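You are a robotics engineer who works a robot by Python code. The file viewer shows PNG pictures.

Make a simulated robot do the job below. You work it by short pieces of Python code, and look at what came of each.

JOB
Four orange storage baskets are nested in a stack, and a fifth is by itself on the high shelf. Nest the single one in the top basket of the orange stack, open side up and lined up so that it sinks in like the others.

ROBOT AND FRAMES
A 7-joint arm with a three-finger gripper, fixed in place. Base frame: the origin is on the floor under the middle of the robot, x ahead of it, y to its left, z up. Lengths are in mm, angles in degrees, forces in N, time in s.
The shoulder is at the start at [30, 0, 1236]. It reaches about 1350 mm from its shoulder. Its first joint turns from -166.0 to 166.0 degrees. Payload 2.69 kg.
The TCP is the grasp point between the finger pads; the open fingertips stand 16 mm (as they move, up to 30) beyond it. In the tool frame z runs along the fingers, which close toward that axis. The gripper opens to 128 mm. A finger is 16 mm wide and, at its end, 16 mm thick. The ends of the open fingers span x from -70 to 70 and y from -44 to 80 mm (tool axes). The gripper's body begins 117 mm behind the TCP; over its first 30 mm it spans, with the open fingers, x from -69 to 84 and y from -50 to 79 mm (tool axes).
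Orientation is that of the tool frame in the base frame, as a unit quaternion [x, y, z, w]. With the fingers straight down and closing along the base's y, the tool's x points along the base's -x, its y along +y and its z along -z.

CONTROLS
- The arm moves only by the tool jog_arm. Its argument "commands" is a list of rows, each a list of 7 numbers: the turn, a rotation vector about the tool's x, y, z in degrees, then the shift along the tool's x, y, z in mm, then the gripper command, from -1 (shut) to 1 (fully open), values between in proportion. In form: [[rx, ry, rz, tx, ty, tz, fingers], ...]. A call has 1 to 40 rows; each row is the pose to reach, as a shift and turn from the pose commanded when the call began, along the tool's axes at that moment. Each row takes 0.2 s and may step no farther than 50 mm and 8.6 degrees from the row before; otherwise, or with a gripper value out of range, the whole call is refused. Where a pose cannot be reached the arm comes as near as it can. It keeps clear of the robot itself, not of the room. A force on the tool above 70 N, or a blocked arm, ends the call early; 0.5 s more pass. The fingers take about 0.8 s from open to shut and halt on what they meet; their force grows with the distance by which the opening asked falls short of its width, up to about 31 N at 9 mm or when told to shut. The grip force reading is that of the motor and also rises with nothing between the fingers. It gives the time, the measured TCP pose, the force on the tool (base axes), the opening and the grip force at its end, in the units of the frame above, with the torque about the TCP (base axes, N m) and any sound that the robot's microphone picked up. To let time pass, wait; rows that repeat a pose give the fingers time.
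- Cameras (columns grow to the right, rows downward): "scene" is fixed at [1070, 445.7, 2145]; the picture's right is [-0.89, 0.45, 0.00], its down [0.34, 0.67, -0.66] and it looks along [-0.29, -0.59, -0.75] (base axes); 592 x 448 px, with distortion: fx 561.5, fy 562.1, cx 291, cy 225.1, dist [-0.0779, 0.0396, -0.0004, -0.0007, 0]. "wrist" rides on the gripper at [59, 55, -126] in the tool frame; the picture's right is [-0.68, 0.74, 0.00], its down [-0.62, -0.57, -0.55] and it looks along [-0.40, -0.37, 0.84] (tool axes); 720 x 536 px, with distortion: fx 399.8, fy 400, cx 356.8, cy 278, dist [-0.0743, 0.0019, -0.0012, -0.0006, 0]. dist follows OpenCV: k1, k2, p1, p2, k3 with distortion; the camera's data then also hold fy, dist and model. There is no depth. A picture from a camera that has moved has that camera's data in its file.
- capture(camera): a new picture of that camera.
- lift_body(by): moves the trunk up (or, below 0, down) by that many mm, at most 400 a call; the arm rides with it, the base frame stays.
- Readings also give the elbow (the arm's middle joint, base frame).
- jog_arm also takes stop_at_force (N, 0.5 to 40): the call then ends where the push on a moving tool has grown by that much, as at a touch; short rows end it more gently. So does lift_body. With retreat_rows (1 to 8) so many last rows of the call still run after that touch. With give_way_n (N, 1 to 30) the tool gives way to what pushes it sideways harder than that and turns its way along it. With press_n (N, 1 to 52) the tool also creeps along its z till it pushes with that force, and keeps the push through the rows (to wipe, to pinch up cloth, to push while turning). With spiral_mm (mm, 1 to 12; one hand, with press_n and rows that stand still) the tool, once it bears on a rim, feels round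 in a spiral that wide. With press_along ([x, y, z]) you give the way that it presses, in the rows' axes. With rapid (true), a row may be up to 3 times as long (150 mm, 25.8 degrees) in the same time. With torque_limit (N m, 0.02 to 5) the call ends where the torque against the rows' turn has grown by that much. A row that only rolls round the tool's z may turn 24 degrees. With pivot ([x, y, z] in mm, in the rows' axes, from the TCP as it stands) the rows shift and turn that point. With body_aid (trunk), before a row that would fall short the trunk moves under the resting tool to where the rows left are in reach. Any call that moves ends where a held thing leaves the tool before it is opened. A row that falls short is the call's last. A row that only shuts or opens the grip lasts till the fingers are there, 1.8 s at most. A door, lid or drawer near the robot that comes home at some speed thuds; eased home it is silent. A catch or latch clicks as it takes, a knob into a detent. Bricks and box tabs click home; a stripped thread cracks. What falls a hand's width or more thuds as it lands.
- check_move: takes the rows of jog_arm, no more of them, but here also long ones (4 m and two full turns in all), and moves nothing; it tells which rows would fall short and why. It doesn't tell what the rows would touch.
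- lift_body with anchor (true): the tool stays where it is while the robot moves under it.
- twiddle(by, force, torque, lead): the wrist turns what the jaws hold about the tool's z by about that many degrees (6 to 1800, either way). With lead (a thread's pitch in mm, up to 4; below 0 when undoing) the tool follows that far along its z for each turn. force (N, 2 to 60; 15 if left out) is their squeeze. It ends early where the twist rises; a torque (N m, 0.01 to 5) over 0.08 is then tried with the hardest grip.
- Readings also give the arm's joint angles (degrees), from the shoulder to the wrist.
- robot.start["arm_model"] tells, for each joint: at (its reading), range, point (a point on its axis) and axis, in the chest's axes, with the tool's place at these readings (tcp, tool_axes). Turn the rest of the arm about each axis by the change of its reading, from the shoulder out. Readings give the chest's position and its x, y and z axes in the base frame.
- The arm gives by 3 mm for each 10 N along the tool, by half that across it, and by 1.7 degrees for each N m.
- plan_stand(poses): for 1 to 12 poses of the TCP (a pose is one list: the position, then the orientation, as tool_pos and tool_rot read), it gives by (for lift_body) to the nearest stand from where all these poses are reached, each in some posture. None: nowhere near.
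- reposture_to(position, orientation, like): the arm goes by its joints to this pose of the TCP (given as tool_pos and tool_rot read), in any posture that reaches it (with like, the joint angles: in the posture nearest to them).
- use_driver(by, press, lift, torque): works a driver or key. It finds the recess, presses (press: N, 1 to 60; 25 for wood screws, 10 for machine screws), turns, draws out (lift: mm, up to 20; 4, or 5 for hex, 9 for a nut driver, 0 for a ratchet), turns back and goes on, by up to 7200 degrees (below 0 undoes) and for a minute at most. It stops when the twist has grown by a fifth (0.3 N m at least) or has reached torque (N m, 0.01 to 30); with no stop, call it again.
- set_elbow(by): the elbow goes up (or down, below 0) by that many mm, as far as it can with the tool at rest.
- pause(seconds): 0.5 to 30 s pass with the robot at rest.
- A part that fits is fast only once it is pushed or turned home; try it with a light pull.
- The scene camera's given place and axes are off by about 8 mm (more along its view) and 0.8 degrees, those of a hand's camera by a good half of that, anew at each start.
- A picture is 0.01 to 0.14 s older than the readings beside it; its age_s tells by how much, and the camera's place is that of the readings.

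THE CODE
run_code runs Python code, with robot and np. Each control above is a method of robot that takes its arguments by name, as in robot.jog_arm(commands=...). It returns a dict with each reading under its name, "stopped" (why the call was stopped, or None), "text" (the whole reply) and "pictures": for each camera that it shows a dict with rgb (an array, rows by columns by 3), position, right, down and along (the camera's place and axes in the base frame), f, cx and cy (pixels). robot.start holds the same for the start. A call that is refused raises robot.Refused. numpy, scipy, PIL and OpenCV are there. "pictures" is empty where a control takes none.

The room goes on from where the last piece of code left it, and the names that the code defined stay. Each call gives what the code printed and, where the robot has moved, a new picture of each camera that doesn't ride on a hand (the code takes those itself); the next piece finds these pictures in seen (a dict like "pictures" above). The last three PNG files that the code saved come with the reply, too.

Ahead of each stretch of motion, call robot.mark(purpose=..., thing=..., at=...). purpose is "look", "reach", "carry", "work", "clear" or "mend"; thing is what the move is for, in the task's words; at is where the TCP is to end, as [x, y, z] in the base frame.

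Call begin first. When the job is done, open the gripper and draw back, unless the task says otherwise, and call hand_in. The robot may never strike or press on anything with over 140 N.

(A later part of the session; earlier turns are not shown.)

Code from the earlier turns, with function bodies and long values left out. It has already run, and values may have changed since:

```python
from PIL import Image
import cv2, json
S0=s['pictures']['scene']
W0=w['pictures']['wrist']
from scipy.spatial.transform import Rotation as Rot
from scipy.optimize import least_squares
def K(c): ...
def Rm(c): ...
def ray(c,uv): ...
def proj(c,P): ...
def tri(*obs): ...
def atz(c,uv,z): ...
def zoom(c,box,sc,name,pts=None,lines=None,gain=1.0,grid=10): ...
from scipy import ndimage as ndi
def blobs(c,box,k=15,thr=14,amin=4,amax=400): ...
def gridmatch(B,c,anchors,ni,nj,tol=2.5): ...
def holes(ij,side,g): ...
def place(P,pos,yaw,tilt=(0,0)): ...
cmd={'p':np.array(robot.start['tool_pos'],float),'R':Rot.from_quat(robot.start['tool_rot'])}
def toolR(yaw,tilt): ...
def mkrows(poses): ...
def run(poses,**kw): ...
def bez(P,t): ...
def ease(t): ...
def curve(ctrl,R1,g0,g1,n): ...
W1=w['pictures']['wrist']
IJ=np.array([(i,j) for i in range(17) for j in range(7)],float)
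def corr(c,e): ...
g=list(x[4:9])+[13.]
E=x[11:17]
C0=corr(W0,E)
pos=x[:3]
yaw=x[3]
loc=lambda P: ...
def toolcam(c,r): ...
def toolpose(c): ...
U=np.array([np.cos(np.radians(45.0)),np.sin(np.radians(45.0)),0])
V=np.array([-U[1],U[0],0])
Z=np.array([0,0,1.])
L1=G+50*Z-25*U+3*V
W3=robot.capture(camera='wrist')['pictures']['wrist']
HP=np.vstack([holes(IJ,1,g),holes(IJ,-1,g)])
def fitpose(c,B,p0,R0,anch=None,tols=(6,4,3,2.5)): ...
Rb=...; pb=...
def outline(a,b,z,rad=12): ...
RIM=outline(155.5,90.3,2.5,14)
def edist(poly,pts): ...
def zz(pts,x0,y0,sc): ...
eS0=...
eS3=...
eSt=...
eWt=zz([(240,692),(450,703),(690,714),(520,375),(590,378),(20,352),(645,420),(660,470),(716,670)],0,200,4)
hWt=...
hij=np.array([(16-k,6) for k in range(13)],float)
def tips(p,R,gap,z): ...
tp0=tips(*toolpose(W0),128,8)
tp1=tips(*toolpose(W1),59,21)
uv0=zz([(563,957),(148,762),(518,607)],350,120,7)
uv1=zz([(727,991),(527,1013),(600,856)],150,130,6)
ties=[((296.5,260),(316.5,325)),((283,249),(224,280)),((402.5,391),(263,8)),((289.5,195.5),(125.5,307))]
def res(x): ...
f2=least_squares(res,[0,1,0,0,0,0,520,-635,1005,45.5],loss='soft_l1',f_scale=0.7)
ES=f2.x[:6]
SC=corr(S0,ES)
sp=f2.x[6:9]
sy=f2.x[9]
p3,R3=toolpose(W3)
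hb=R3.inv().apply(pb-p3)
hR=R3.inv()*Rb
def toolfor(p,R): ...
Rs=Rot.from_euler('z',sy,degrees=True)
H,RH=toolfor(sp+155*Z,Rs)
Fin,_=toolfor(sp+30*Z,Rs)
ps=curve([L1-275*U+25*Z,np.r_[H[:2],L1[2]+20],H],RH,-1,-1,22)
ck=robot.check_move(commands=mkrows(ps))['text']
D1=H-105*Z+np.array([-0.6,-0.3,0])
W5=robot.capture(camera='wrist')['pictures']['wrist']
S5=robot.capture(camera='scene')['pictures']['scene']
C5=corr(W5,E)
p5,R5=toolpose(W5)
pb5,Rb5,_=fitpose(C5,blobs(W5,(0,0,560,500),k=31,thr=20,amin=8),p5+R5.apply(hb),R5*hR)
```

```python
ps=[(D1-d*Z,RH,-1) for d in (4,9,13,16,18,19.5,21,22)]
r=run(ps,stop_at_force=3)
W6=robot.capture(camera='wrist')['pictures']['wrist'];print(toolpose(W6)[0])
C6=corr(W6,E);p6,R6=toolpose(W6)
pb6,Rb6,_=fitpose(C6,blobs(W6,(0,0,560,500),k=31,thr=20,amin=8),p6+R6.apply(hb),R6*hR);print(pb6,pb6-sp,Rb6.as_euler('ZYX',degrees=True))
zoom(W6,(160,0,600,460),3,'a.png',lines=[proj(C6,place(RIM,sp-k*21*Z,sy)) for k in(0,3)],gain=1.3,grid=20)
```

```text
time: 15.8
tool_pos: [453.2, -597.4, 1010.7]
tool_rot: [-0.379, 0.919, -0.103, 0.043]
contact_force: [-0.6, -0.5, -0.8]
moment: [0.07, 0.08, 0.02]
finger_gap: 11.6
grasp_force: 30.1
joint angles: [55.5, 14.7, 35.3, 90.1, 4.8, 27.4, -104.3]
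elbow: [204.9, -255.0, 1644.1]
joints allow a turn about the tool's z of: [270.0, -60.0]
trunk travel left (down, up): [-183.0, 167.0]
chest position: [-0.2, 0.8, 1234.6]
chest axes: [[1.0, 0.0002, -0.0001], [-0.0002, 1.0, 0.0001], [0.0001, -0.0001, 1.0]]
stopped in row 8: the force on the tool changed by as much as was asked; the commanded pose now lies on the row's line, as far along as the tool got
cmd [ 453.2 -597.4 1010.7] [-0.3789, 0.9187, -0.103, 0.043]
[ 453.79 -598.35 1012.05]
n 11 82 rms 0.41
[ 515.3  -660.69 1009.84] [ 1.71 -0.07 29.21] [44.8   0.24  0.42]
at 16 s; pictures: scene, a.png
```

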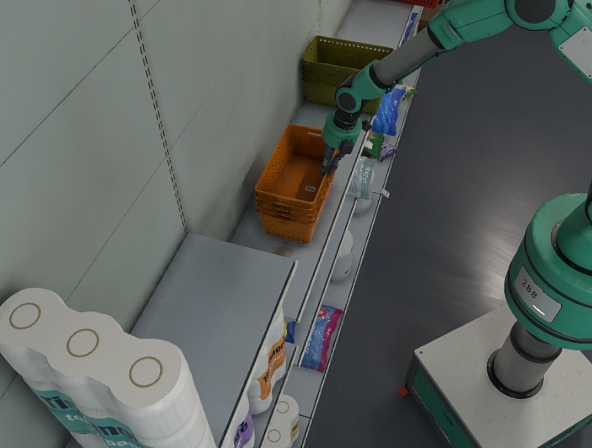

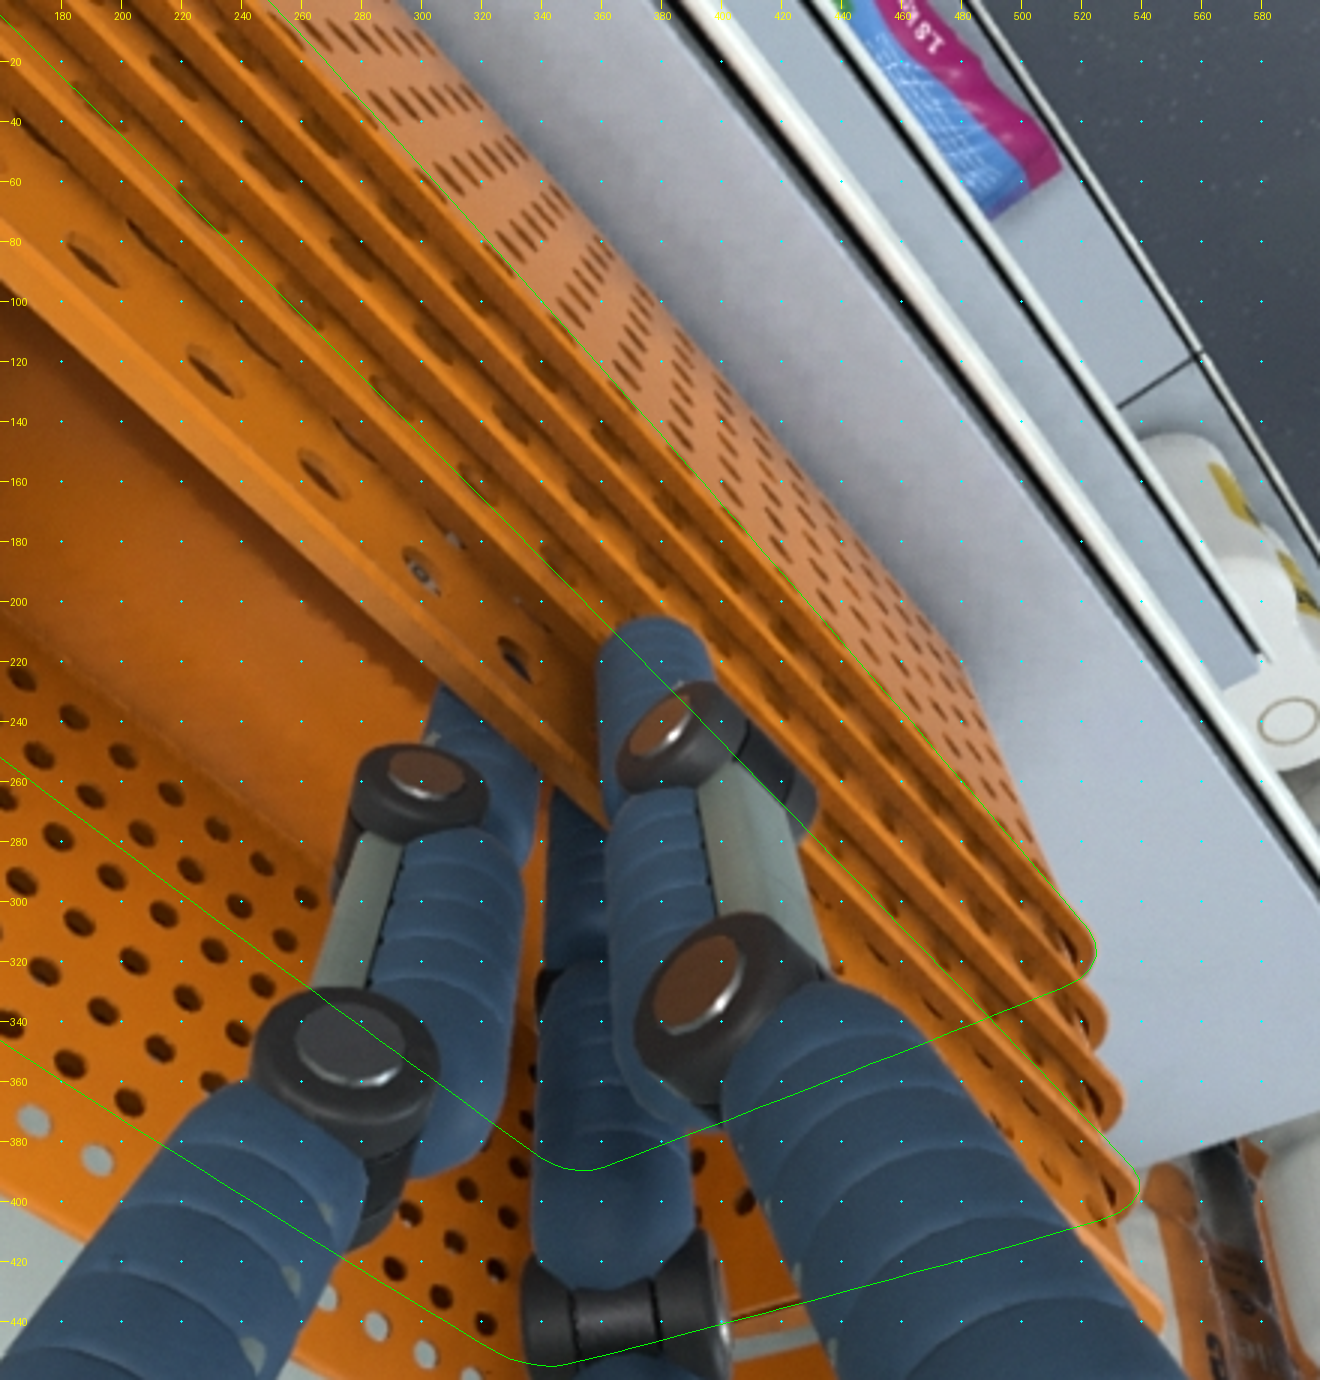

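```python
P0=cmd['p'].copy();R0=cmd['R']
END=P0+140*Z+75*V
robot.mark(purpose='clear',thing='single orange basket',at=[float(a) for a in END])
r=run([(P0,R0,-0.35)])
W7=robot.capture(camera='wrist')['pictures']['wrist'];print(toolpose(W7)[0])
C7=corr(W7,E)
pb7,Rb7,_=fitpose(C7,blobs(W7,(0,0,560,500),k=31,thr=20,amin=8),sp+21*Z,Rs);print(pb7,pb7-sp,Rb7.as_euler('ZYX',degrees=True))
zoom(W7,(0,0,720,536),2,'a.png',pts=proj(C7,Rb7.apply(HP[119:])+pb7),lines=[proj(C7,place(RIM,sp-k*21*Z,sy)) for k in(-1,3)],gain=1.3,grid=40)
```

```text
time: 16.6
tool_pos: [453.3, -597.4, 1010.4]
tool_rot: [-0.379, 0.919, -0.103, 0.043]
contact_force: [0.4, 0.6, 0.0]
mean force: [0.14, -0.16, -0.05]
moment: [0.0, -0.02, 0.01]
finger_gap: 41.0
grasp_force: 0.0
joint angles: [55.5, 14.7, 35.3, 90.1, 4.8, 27.4, -104.3]
elbow: [205.0, -255.3, 1646.4]
joints allow a turn about the tool's z of: [270.0, -60.0]
trunk travel left (down, up): [-183.0, 167.0]
chest position: [-0.3, 1.0, 1234.6]
chest axes: [[1.0, 0.0002, 0.0], [-0.0002, 1.0, 0.0], [0.0, 0.0, 1.0]]
cmd [ 453.2 -597.4 1010.7] [-0.3789, 0.9187, -0.103, 0.043]
[ 453.88 -598.33 1011.73]
n 10 84 rms 0.41
[ 516.6  -660.88 1004.22] [ 3.01 -0.26 23.59] [44.99 -0.02  0.5 ]
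at 17 s; pictures: scene, a.png
```

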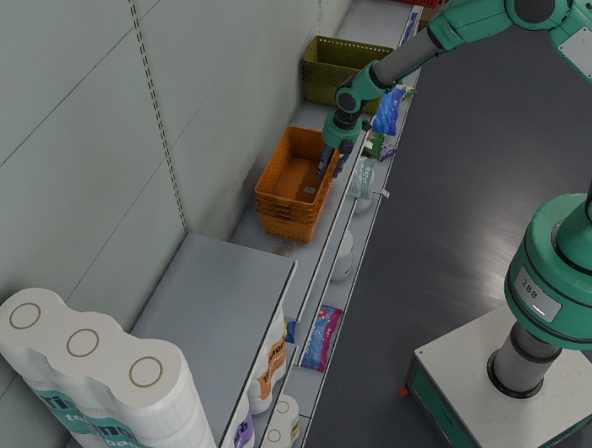

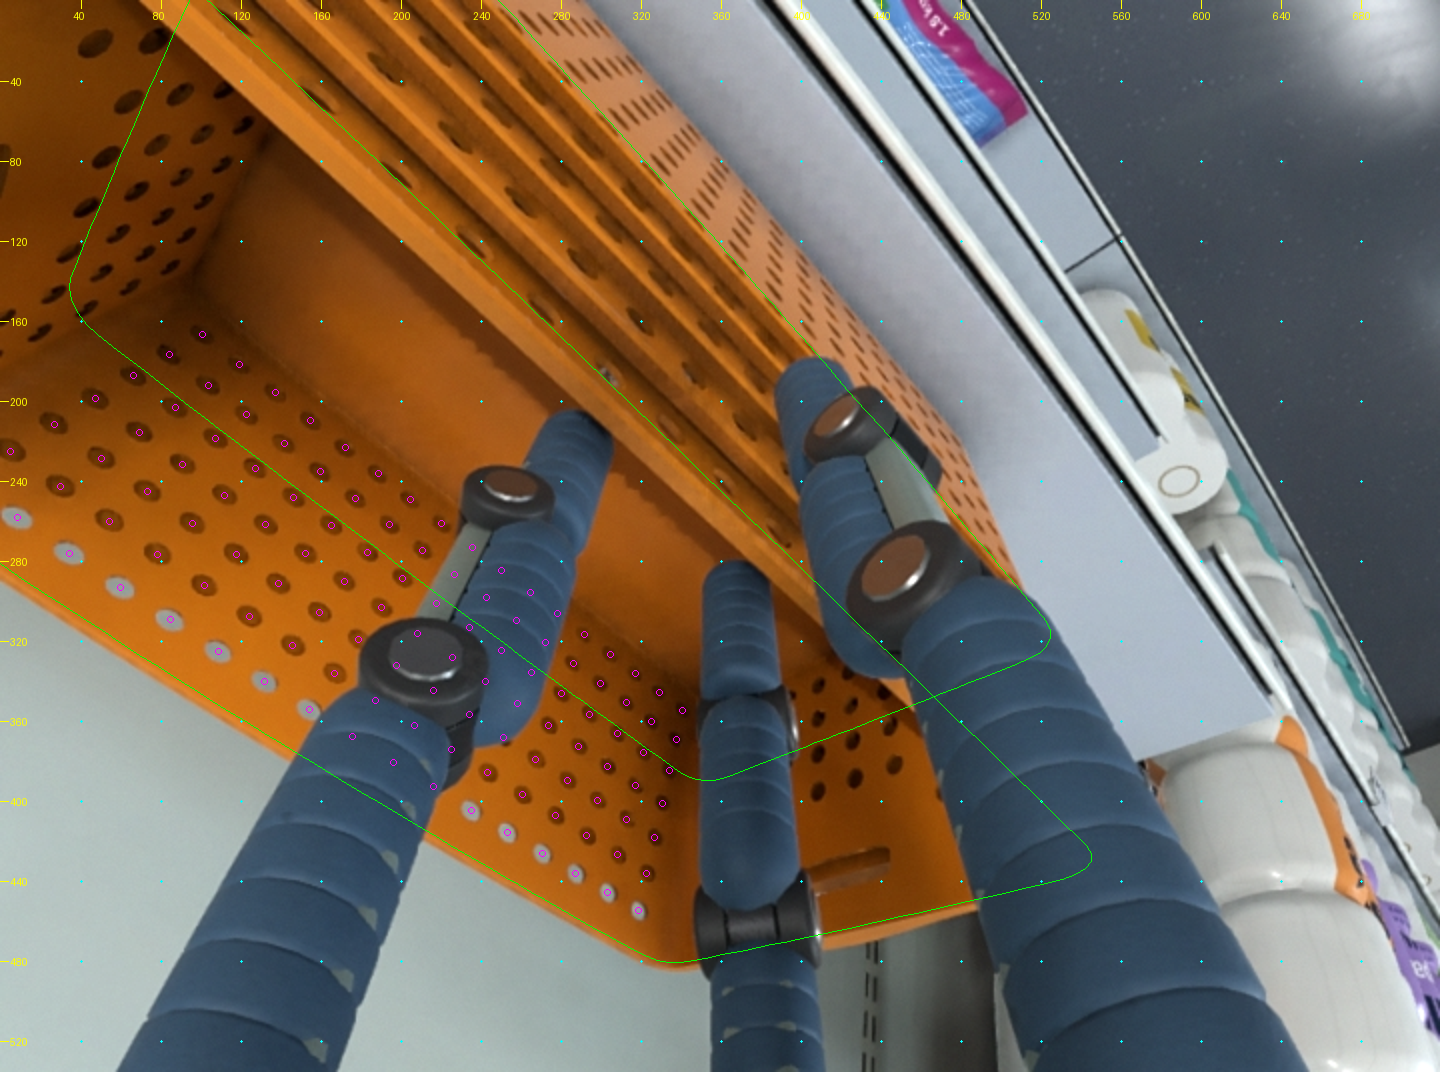

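```python
END=P0+130*Z+130*V
robot.mark(purpose='clear',thing='single orange basket',at=[float(a) for a in END])
r=run(curve([P0-R0.apply([0,0,105]),END],R0,-0.35,1,8))
W8=robot.capture(camera='wrist')['pictures']['wrist'];print(toolpose(W8)[0])
S8=robot.capture(camera='scene')['pictures']['scene']
C8=corr(W8,E)
zoom(W8,(0,0,520,460),3,'a.png',gain=1.3,grid=20)
zoom(S8,(240,110,360,255),9,'b.png',gain=1.4)
d=np.abs(cv2.GaussianBlur(S8['rgb'],(0,0),1).astype(int)-cv2.GaussianBlur(S0['rgb'],(0,0),1).astype(int)).max(2)
Image.fromarray(np.clip(d*4,0,255).astype(np.uint8)).resize((1184,896)).save('c.png')
```

```text
time: 18.7
tool_pos: [361.8, -506.2, 1139.8]
tool_rot: [-0.379, 0.919, -0.101, 0.043]
contact_force: [-0.4, 0.8, 0.7]
moment: [0.0, 0.0, 0.02]
finger_gap: 128.3
grasp_force: 0.1
joint angles: [58.1, -5.1, 33.3, 105.5, 5.2, 34.1, -106.8]
elbow: [108.8, -122.4, 1730.5]
joints allow a turn about the tool's z of: [270.0, -60.0]
trunk travel left (down, up): [-183.0, 167.0]
chest position: [-0.3, 0.8, 1234.6]
chest axes: [[1.0, 0.0002, 0.0], [-0.0002, 1.0, 0.0001], [0.0, -0.0001, 1.0]]
cmd [ 361.28 -505.48 1140.7 ] [-0.3789, 0.9187, -0.103, 0.043]
[ 361.15 -505.36 1142.49]
at 19 s; pictures: scene, a.png, b.png, c.png
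```

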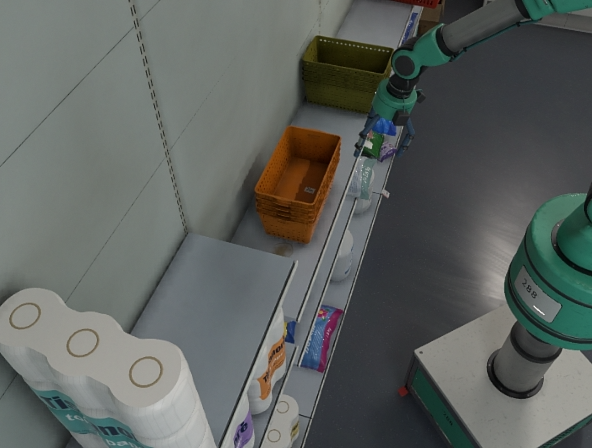

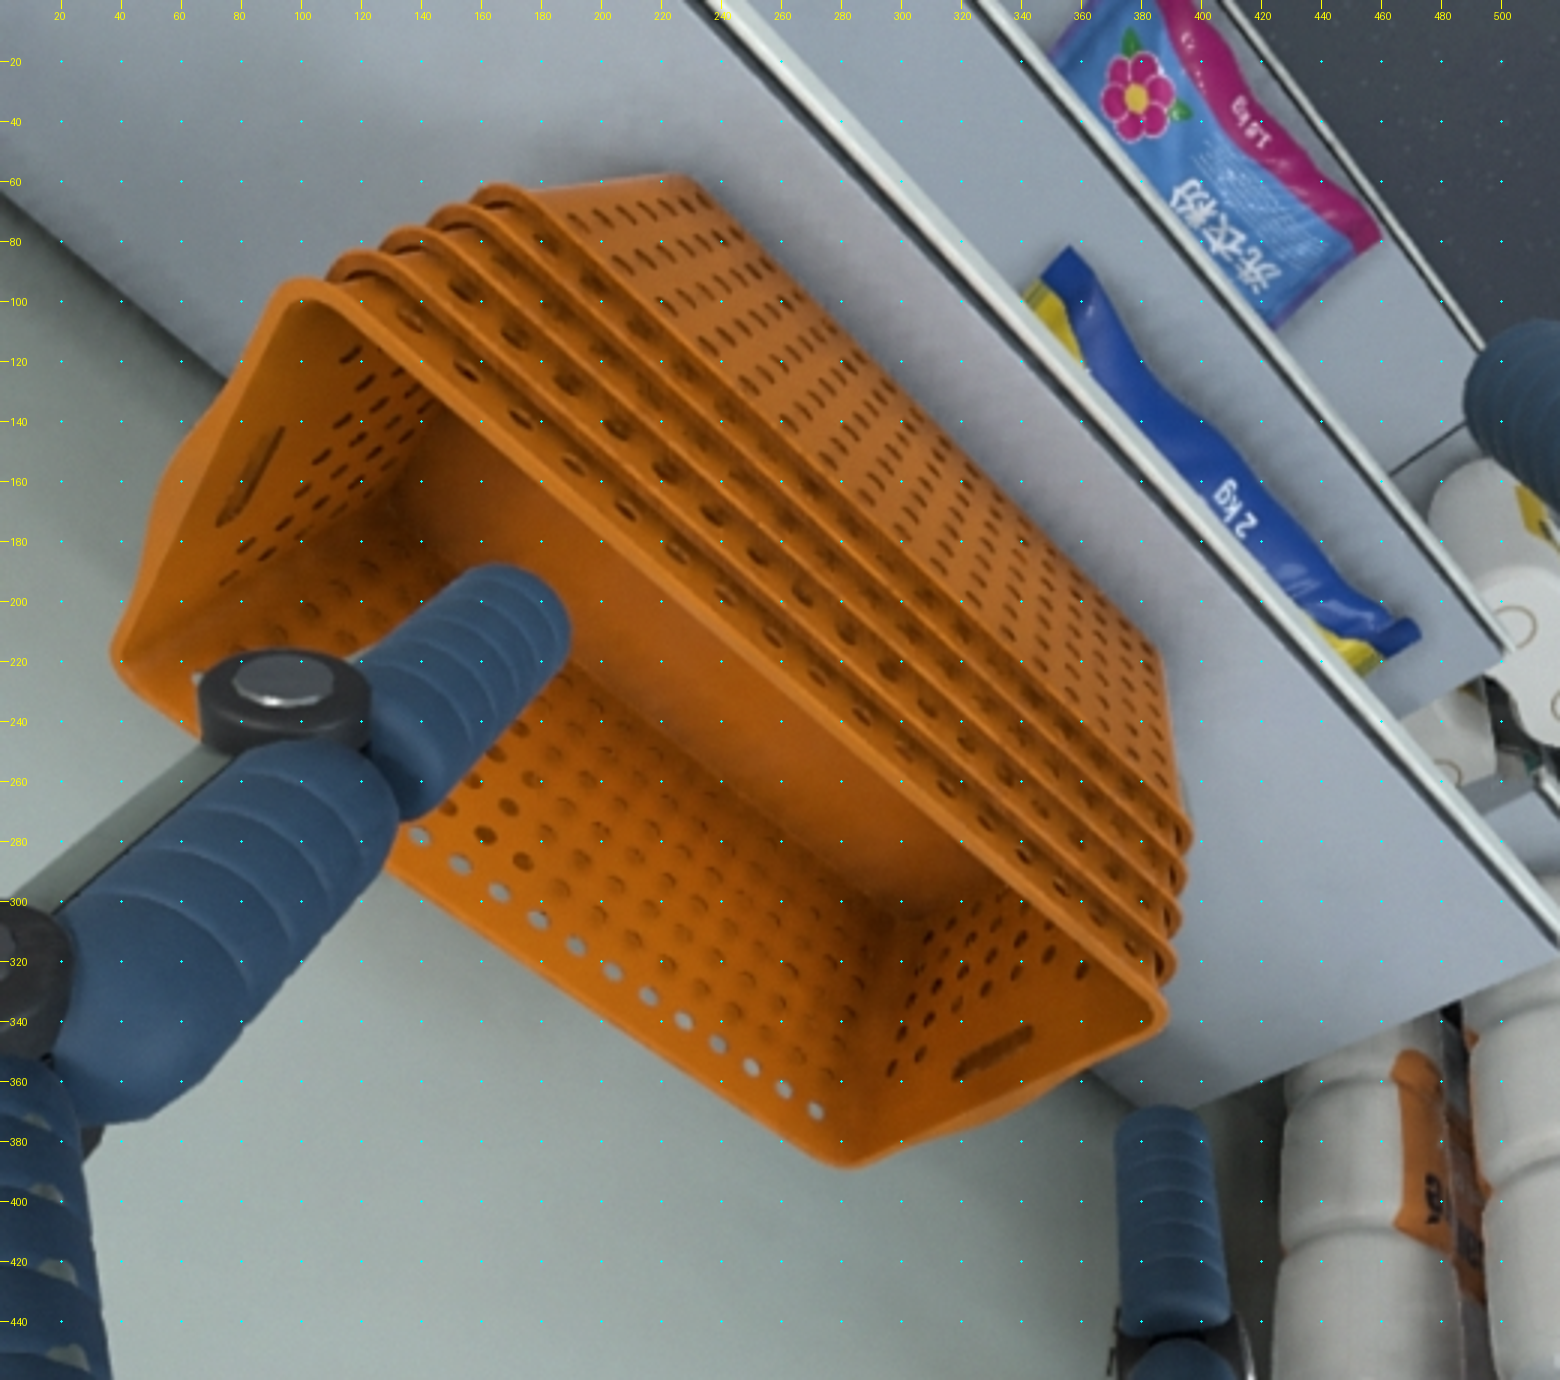

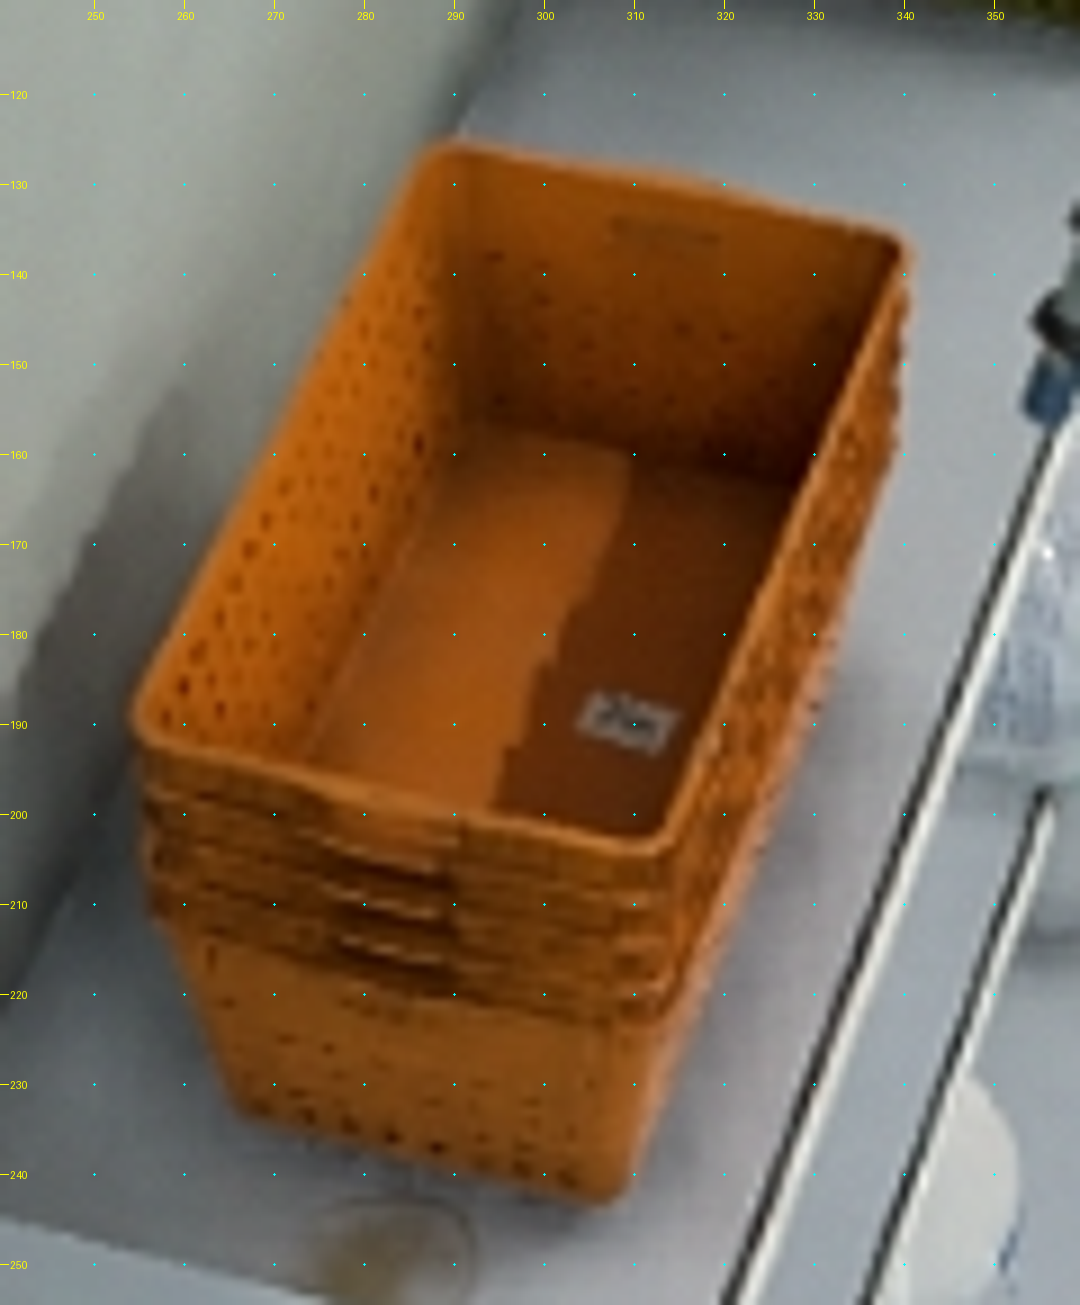

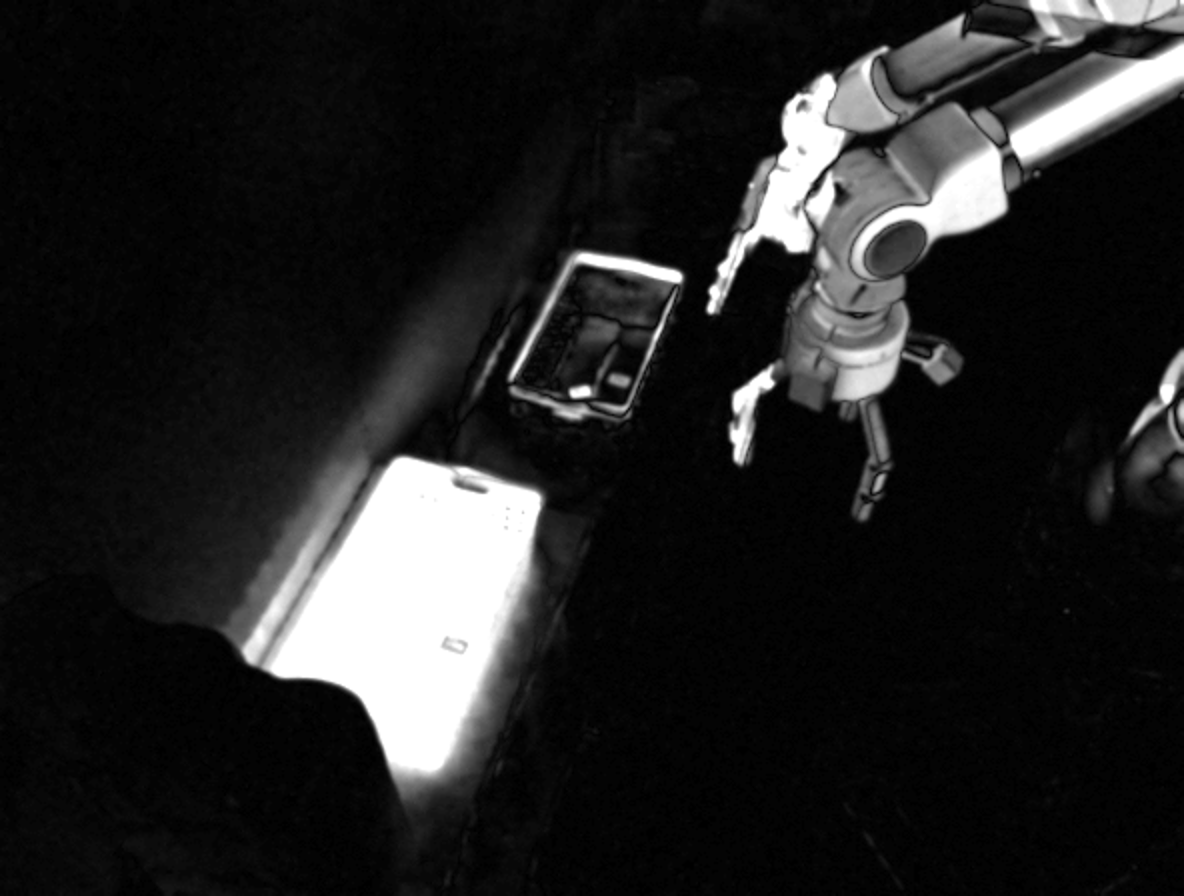

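```python
ctr=pb7;Rt=Rot.from_euler('z',45,degrees=True);v=Rt.apply([0,1,0]);u=Rt.apply([1,0,0])
zs=np.arange(895,1025,0.25);us=np.arange(-160,160,0.25)
UU,ZZ=np.meshgrid(us,zs[::-1]);P=np.r_[ctr[:2],0]+UU[...,None]*u+90*v+ZZ[...,None]*Z
uv=proj(C8,P.reshape(-1,3)).reshape(*UU.shape,2).astype(np.float32)
im=cv2.remap(W8['rgb'],uv[...,0],uv[...,1],cv2.INTER_CUBIC)
Image.fromarray(np.clip(im*1.3,0,255).astype(np.uint8)).save('a.png')
from scipy.signal import find_peaks
for a,b in[(-130,-50),(-40,40),(50,130)]:
    pr=im[:,(us>a)&(us<b)].astype(float).sum(2).mean(1);k,_=find_peaks(ndi.gaussian_filter1d(pr,3),distance=55,prominence=15);z=zs[::-1][k];print(z,-np.diff(z))
```

```text
[1004.75  981.5   960.5   938.5   917.  ] [23.25 21.   22.   21.5 ]
[1005.25  981.75  960.75  939.    917.  ] [23.5  21.   21.75 22.  ]
[1005.25  981.75  960.75  939.5   916.75] [23.5  21.   21.25 22.75]
at 19 s; pictures: a.png
```

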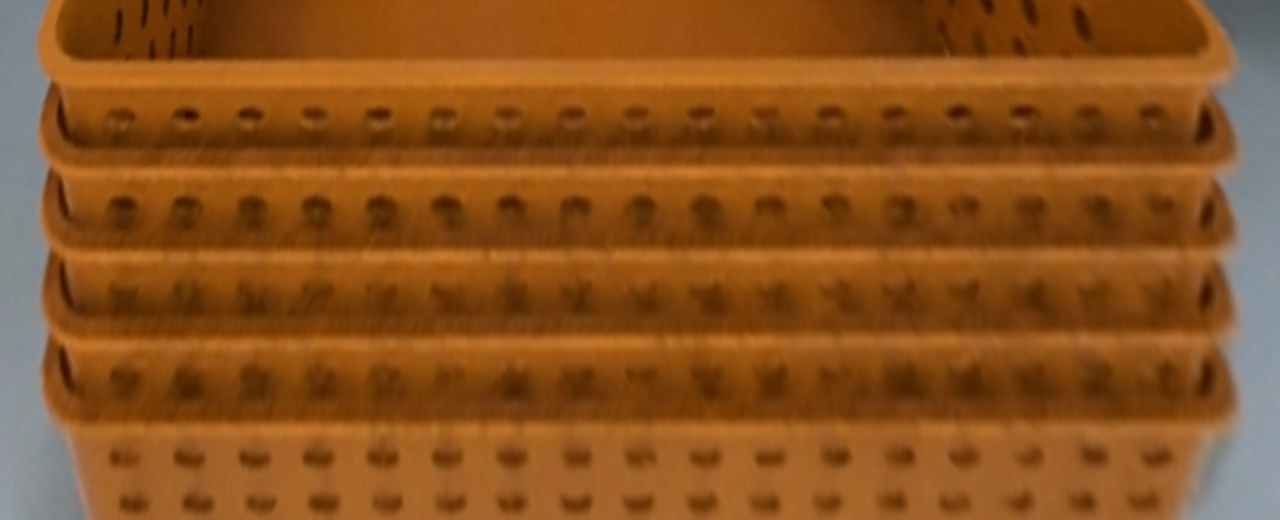

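Request:
hand_in()

```text
Handed in.
```

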